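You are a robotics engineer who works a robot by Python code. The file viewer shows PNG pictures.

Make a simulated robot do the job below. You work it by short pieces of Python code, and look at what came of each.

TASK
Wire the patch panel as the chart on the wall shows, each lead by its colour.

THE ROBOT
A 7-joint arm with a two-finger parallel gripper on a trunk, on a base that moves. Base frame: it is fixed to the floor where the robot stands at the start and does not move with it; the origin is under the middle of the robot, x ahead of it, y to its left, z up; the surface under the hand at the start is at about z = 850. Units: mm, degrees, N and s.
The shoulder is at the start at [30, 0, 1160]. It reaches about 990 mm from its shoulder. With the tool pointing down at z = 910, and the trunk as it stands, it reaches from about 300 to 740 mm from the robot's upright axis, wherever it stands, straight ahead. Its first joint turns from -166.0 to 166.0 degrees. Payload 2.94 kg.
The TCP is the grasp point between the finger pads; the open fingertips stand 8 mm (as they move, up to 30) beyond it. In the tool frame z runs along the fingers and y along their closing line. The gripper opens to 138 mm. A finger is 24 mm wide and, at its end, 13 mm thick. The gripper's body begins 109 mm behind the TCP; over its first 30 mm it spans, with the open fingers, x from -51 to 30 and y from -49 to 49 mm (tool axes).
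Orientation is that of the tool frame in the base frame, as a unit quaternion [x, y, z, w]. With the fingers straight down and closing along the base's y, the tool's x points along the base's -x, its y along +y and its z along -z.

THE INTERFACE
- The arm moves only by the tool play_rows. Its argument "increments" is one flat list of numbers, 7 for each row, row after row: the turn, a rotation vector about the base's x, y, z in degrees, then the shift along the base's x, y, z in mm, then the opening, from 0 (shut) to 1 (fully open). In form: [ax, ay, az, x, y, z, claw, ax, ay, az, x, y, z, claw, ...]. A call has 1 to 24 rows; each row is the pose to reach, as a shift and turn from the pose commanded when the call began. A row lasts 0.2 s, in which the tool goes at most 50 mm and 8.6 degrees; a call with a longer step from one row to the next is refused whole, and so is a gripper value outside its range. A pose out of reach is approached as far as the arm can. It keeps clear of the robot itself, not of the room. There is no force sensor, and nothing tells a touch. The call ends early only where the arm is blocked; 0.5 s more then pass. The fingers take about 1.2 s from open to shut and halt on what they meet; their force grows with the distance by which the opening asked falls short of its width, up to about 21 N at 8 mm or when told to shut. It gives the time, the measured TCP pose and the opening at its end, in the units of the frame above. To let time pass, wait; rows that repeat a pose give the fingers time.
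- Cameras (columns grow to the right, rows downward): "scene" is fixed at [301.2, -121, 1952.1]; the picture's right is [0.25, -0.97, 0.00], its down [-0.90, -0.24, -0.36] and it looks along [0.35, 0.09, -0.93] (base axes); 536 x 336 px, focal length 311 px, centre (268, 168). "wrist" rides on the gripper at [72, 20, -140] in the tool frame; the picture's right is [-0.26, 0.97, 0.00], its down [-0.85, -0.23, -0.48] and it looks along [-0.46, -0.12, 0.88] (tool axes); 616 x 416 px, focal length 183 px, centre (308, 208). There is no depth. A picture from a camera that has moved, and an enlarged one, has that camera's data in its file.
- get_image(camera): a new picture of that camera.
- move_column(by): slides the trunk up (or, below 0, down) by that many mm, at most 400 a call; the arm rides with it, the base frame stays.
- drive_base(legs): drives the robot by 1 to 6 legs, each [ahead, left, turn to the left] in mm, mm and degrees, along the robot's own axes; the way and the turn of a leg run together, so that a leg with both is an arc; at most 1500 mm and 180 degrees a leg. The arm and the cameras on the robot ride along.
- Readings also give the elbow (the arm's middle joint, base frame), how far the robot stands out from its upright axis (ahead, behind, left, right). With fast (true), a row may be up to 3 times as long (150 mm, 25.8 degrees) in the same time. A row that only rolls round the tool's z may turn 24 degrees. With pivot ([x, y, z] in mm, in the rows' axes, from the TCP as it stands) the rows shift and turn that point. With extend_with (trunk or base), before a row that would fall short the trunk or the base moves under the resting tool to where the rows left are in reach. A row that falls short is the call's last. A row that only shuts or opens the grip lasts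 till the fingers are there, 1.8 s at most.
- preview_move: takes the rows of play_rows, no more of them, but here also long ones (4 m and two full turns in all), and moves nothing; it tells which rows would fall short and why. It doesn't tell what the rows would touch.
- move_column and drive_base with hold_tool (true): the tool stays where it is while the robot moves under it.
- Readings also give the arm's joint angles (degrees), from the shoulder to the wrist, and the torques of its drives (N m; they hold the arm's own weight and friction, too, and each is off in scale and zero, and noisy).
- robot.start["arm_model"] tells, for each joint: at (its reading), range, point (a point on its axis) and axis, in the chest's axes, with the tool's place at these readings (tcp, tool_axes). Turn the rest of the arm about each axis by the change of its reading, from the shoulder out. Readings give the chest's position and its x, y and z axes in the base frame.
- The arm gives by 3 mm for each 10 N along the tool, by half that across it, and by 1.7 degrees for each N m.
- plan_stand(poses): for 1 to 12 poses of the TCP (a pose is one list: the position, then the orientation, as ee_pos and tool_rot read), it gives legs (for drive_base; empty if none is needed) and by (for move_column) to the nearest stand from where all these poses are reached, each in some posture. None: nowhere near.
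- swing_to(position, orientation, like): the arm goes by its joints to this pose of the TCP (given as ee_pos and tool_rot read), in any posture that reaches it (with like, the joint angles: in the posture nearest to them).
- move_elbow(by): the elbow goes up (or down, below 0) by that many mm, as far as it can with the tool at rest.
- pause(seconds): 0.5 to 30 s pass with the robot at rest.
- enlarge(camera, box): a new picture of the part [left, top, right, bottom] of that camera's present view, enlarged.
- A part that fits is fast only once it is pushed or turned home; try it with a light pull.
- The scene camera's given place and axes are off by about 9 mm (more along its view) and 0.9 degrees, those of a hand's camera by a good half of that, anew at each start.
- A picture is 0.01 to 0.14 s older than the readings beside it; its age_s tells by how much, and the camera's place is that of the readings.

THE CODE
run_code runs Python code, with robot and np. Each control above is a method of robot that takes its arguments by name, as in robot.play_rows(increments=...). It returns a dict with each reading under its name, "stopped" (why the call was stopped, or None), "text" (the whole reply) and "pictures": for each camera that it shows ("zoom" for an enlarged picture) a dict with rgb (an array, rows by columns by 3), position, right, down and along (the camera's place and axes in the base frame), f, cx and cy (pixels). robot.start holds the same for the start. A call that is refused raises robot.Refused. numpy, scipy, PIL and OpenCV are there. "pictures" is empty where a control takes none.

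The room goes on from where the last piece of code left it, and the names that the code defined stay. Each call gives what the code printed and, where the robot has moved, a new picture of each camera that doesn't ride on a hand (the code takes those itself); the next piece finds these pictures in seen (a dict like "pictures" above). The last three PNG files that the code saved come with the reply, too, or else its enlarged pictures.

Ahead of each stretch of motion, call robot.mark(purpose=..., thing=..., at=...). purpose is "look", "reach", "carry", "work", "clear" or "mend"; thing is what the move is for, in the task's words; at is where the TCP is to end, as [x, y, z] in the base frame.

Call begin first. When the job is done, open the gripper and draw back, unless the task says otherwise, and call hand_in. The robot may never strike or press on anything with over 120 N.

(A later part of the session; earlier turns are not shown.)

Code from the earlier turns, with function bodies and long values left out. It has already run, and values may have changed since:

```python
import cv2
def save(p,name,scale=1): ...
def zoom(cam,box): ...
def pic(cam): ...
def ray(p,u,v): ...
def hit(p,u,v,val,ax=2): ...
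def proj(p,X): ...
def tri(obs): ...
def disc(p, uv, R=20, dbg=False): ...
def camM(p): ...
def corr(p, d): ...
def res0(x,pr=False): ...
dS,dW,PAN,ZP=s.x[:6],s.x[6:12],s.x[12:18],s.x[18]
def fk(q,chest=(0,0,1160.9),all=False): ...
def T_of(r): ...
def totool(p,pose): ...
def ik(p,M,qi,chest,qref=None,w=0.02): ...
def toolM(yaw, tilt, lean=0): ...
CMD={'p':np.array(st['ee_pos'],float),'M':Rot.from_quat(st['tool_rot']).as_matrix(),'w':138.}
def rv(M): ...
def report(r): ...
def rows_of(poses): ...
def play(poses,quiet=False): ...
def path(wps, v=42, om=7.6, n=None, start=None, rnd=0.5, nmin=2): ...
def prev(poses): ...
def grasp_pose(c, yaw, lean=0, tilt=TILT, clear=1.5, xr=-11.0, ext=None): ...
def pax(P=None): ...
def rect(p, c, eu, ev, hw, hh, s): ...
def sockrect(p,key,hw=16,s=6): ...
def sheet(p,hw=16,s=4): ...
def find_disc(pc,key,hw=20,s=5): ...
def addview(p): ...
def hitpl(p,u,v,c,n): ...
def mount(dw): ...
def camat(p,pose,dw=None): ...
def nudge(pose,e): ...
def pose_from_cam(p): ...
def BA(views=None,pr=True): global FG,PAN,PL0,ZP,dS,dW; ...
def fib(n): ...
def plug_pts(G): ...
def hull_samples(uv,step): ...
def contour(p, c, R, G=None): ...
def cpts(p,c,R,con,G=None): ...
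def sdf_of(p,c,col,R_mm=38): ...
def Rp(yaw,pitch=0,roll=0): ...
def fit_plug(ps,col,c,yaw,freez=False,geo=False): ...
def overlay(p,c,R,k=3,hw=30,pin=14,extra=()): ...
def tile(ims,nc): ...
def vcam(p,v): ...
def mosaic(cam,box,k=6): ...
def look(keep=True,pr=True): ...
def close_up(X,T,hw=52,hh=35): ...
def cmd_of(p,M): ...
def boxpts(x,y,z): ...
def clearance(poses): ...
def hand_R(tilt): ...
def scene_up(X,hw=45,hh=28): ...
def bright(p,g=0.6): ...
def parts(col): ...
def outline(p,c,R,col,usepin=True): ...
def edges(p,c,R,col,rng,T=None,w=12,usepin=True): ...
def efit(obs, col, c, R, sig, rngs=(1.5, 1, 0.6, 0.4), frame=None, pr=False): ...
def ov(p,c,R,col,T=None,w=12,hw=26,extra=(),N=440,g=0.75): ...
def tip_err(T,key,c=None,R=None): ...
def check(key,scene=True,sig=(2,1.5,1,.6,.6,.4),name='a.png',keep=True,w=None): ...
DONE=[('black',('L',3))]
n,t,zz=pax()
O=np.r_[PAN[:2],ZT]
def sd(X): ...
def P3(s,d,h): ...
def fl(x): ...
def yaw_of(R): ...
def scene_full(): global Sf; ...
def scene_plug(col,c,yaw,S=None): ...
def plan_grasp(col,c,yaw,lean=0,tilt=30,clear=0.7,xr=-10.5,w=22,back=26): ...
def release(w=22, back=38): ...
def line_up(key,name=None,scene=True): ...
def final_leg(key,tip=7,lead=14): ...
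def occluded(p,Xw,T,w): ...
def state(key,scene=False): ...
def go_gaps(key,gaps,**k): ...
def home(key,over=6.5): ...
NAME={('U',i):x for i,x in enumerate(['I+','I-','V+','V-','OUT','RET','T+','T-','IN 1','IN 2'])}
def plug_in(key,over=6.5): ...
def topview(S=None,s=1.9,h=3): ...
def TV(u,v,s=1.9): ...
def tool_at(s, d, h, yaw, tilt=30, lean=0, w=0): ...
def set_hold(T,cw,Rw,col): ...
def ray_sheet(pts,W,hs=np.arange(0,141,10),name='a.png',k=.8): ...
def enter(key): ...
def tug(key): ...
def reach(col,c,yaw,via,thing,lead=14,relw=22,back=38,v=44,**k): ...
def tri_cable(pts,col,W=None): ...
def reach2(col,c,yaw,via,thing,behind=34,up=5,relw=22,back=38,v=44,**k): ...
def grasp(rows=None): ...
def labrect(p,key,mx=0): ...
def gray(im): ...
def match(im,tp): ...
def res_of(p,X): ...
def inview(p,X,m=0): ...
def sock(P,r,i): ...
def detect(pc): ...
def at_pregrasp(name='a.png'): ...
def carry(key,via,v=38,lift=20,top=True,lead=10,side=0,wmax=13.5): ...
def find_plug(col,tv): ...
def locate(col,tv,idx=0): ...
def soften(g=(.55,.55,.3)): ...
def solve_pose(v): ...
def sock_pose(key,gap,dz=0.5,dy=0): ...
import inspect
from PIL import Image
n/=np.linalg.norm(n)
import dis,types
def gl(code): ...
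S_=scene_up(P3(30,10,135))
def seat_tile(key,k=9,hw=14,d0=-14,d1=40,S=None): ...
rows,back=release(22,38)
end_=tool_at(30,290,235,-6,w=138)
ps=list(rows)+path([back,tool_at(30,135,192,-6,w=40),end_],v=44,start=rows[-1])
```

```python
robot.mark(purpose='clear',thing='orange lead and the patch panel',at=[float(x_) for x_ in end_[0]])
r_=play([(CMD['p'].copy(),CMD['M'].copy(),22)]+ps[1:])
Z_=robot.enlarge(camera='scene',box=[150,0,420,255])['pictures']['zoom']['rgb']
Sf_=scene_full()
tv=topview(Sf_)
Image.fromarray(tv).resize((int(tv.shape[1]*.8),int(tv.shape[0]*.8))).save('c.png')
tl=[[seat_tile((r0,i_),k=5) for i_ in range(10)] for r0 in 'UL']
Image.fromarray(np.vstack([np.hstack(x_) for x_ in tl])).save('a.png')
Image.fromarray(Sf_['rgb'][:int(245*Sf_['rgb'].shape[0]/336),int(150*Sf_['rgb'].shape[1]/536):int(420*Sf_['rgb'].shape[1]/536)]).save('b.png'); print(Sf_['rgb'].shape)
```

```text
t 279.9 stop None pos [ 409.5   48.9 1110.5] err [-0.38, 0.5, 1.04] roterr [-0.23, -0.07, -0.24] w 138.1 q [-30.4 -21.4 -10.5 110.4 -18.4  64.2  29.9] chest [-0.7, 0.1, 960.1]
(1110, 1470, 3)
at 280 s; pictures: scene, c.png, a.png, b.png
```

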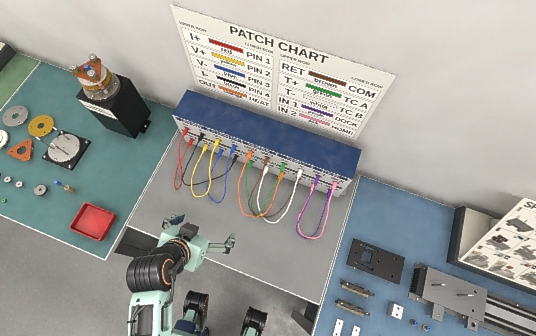

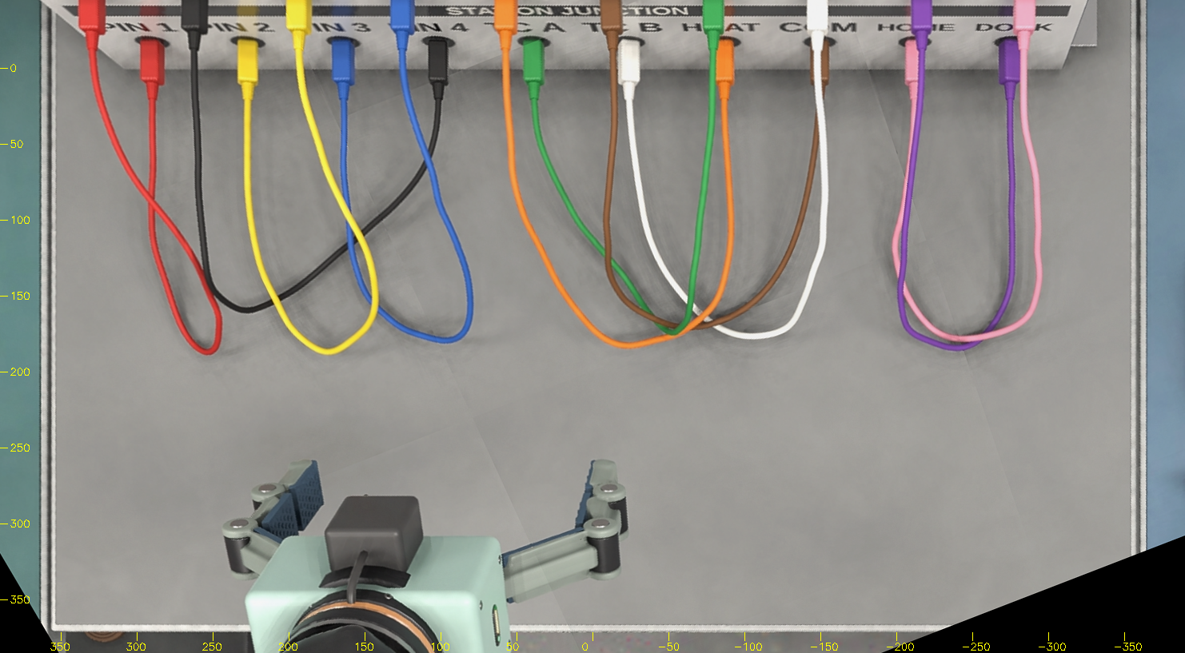

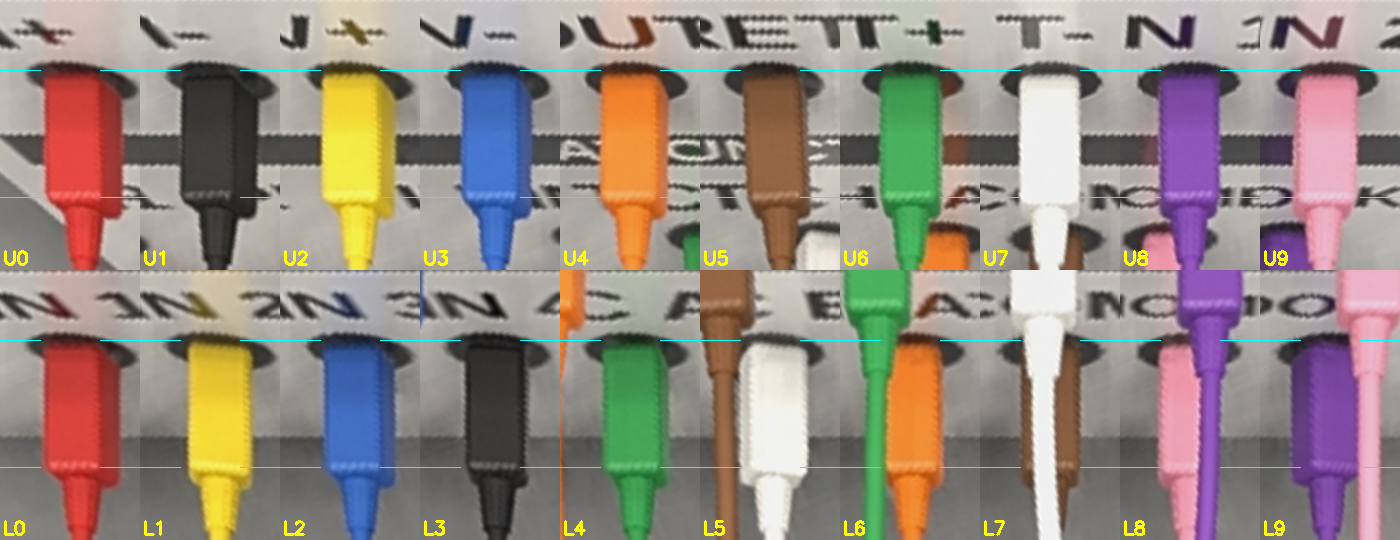

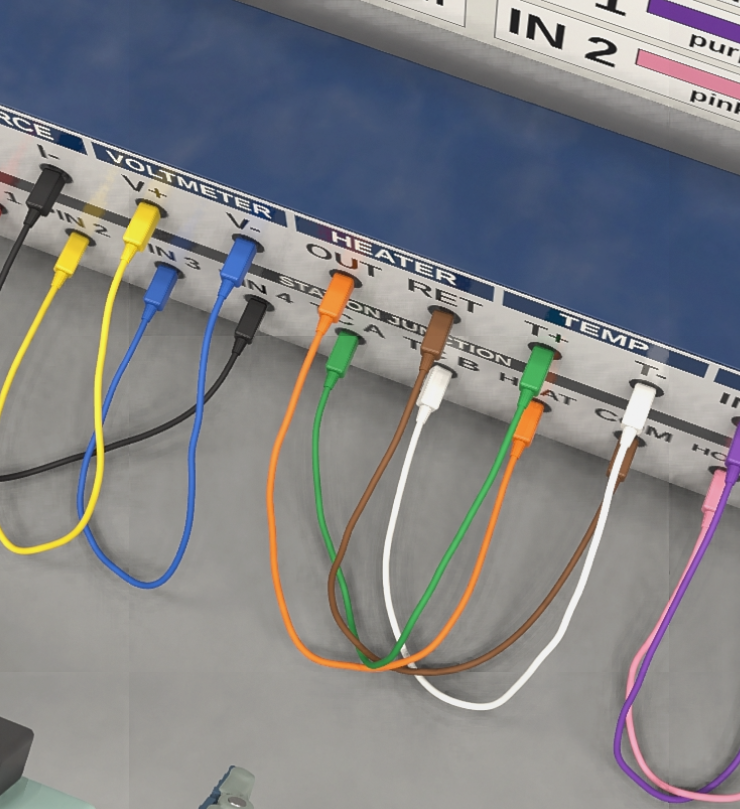

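```python
M_=mosaic('scene',[160,0,410,215],k=6)
Image.fromarray(M_['rgb'] if isinstance(M_,dict) else M_).save('a.png')
W_=mosaic('wrist',[0,0,616,416],k=2)
Image.fromarray(W_['rgb'] if isinstance(W_,dict) else W_).rotate(180).save('b.png')
print(sorted((col_,NAME[k_]) for col_,k_ in DONE))
```

```text
[('black', 'I-'), ('black', 'PIN 4'), ('blue', 'PIN 3'), ('blue', 'V-'), ('brown', 'COM'), ('brown', 'RET'), ('green', 'T+'), ('green', 'TC A'), ('orange', 'HEAT'), ('orange', 'OUT'), ('pink', 'HOME'), ('pink', 'IN 2'), ('purple', 'DOCK'), ('purple', 'IN 1'), ('red', 'I+'), ('red', 'PIN 1'), ('white', 'T-'), ('white', 'TC B'), ('yellow', 'PIN 2'), ('yellow', 'V+')]
at 280 s; pictures: a.png, b.png
```

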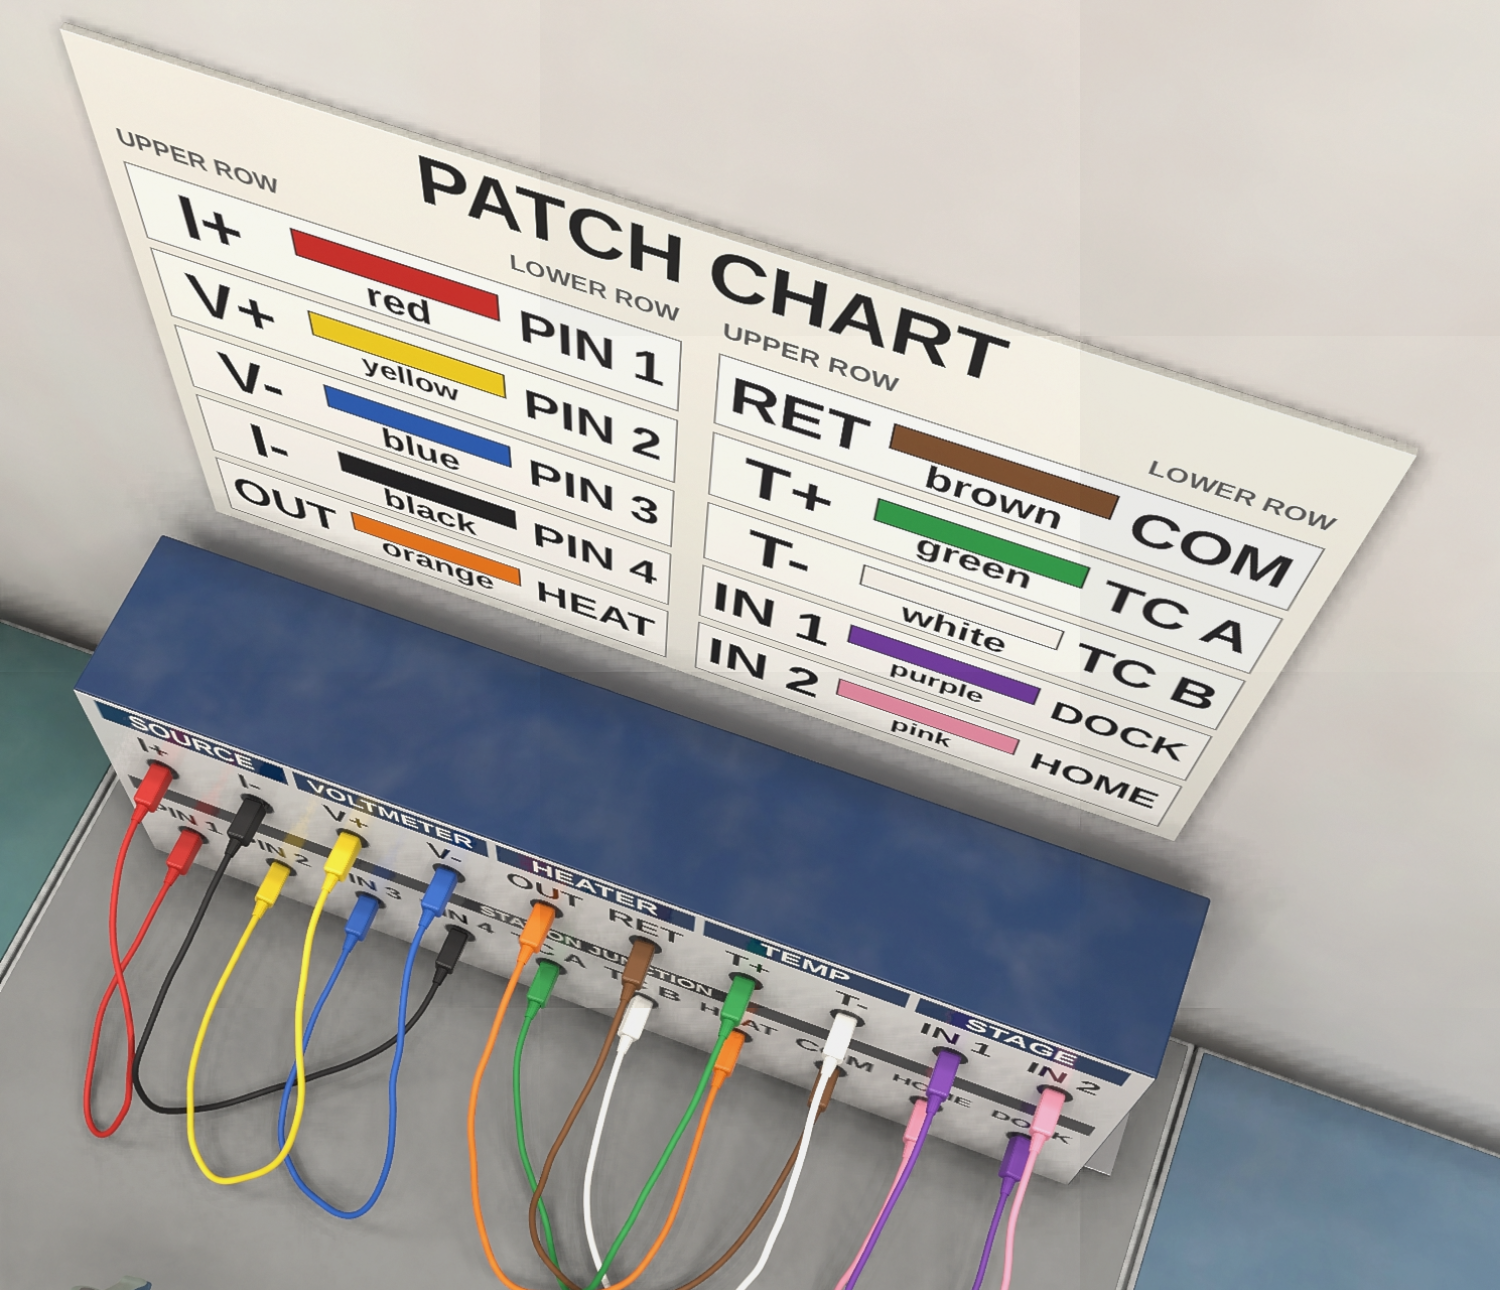

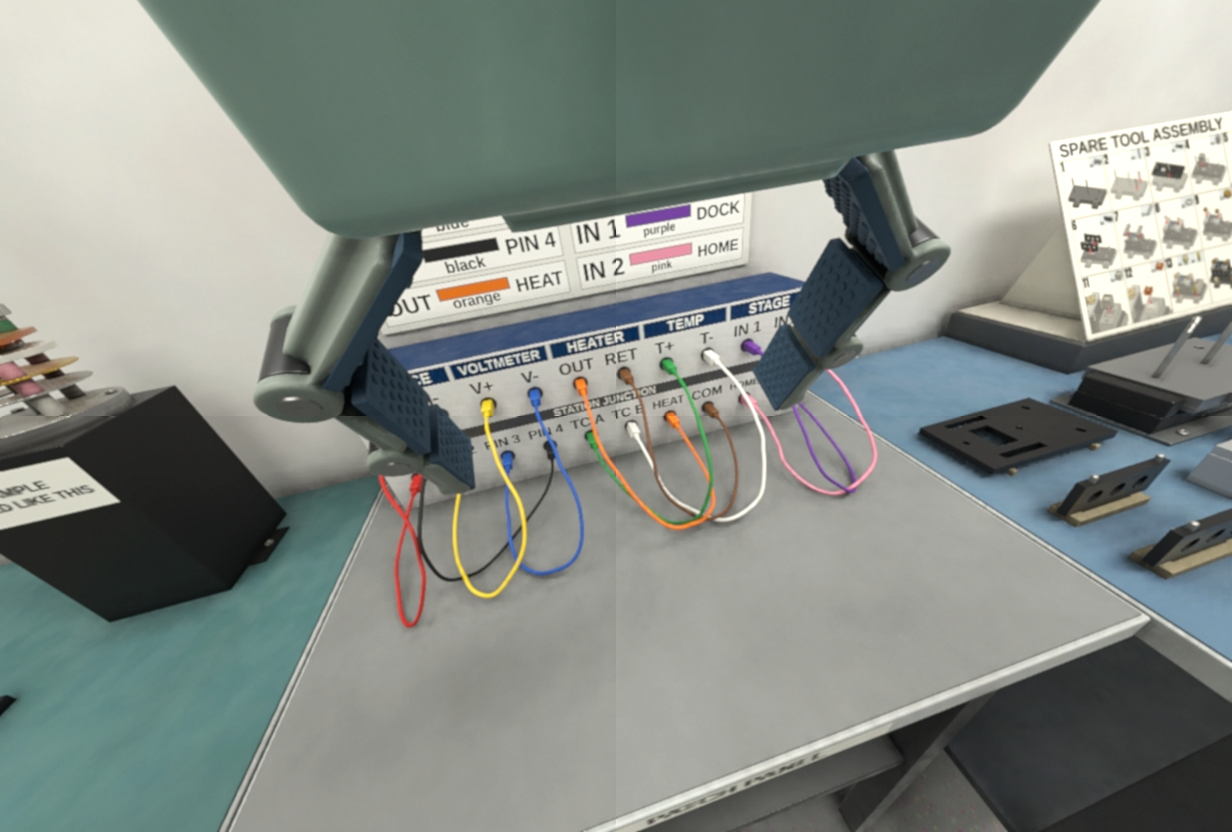

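Request:
hand_in()

```text
Handed in.
```

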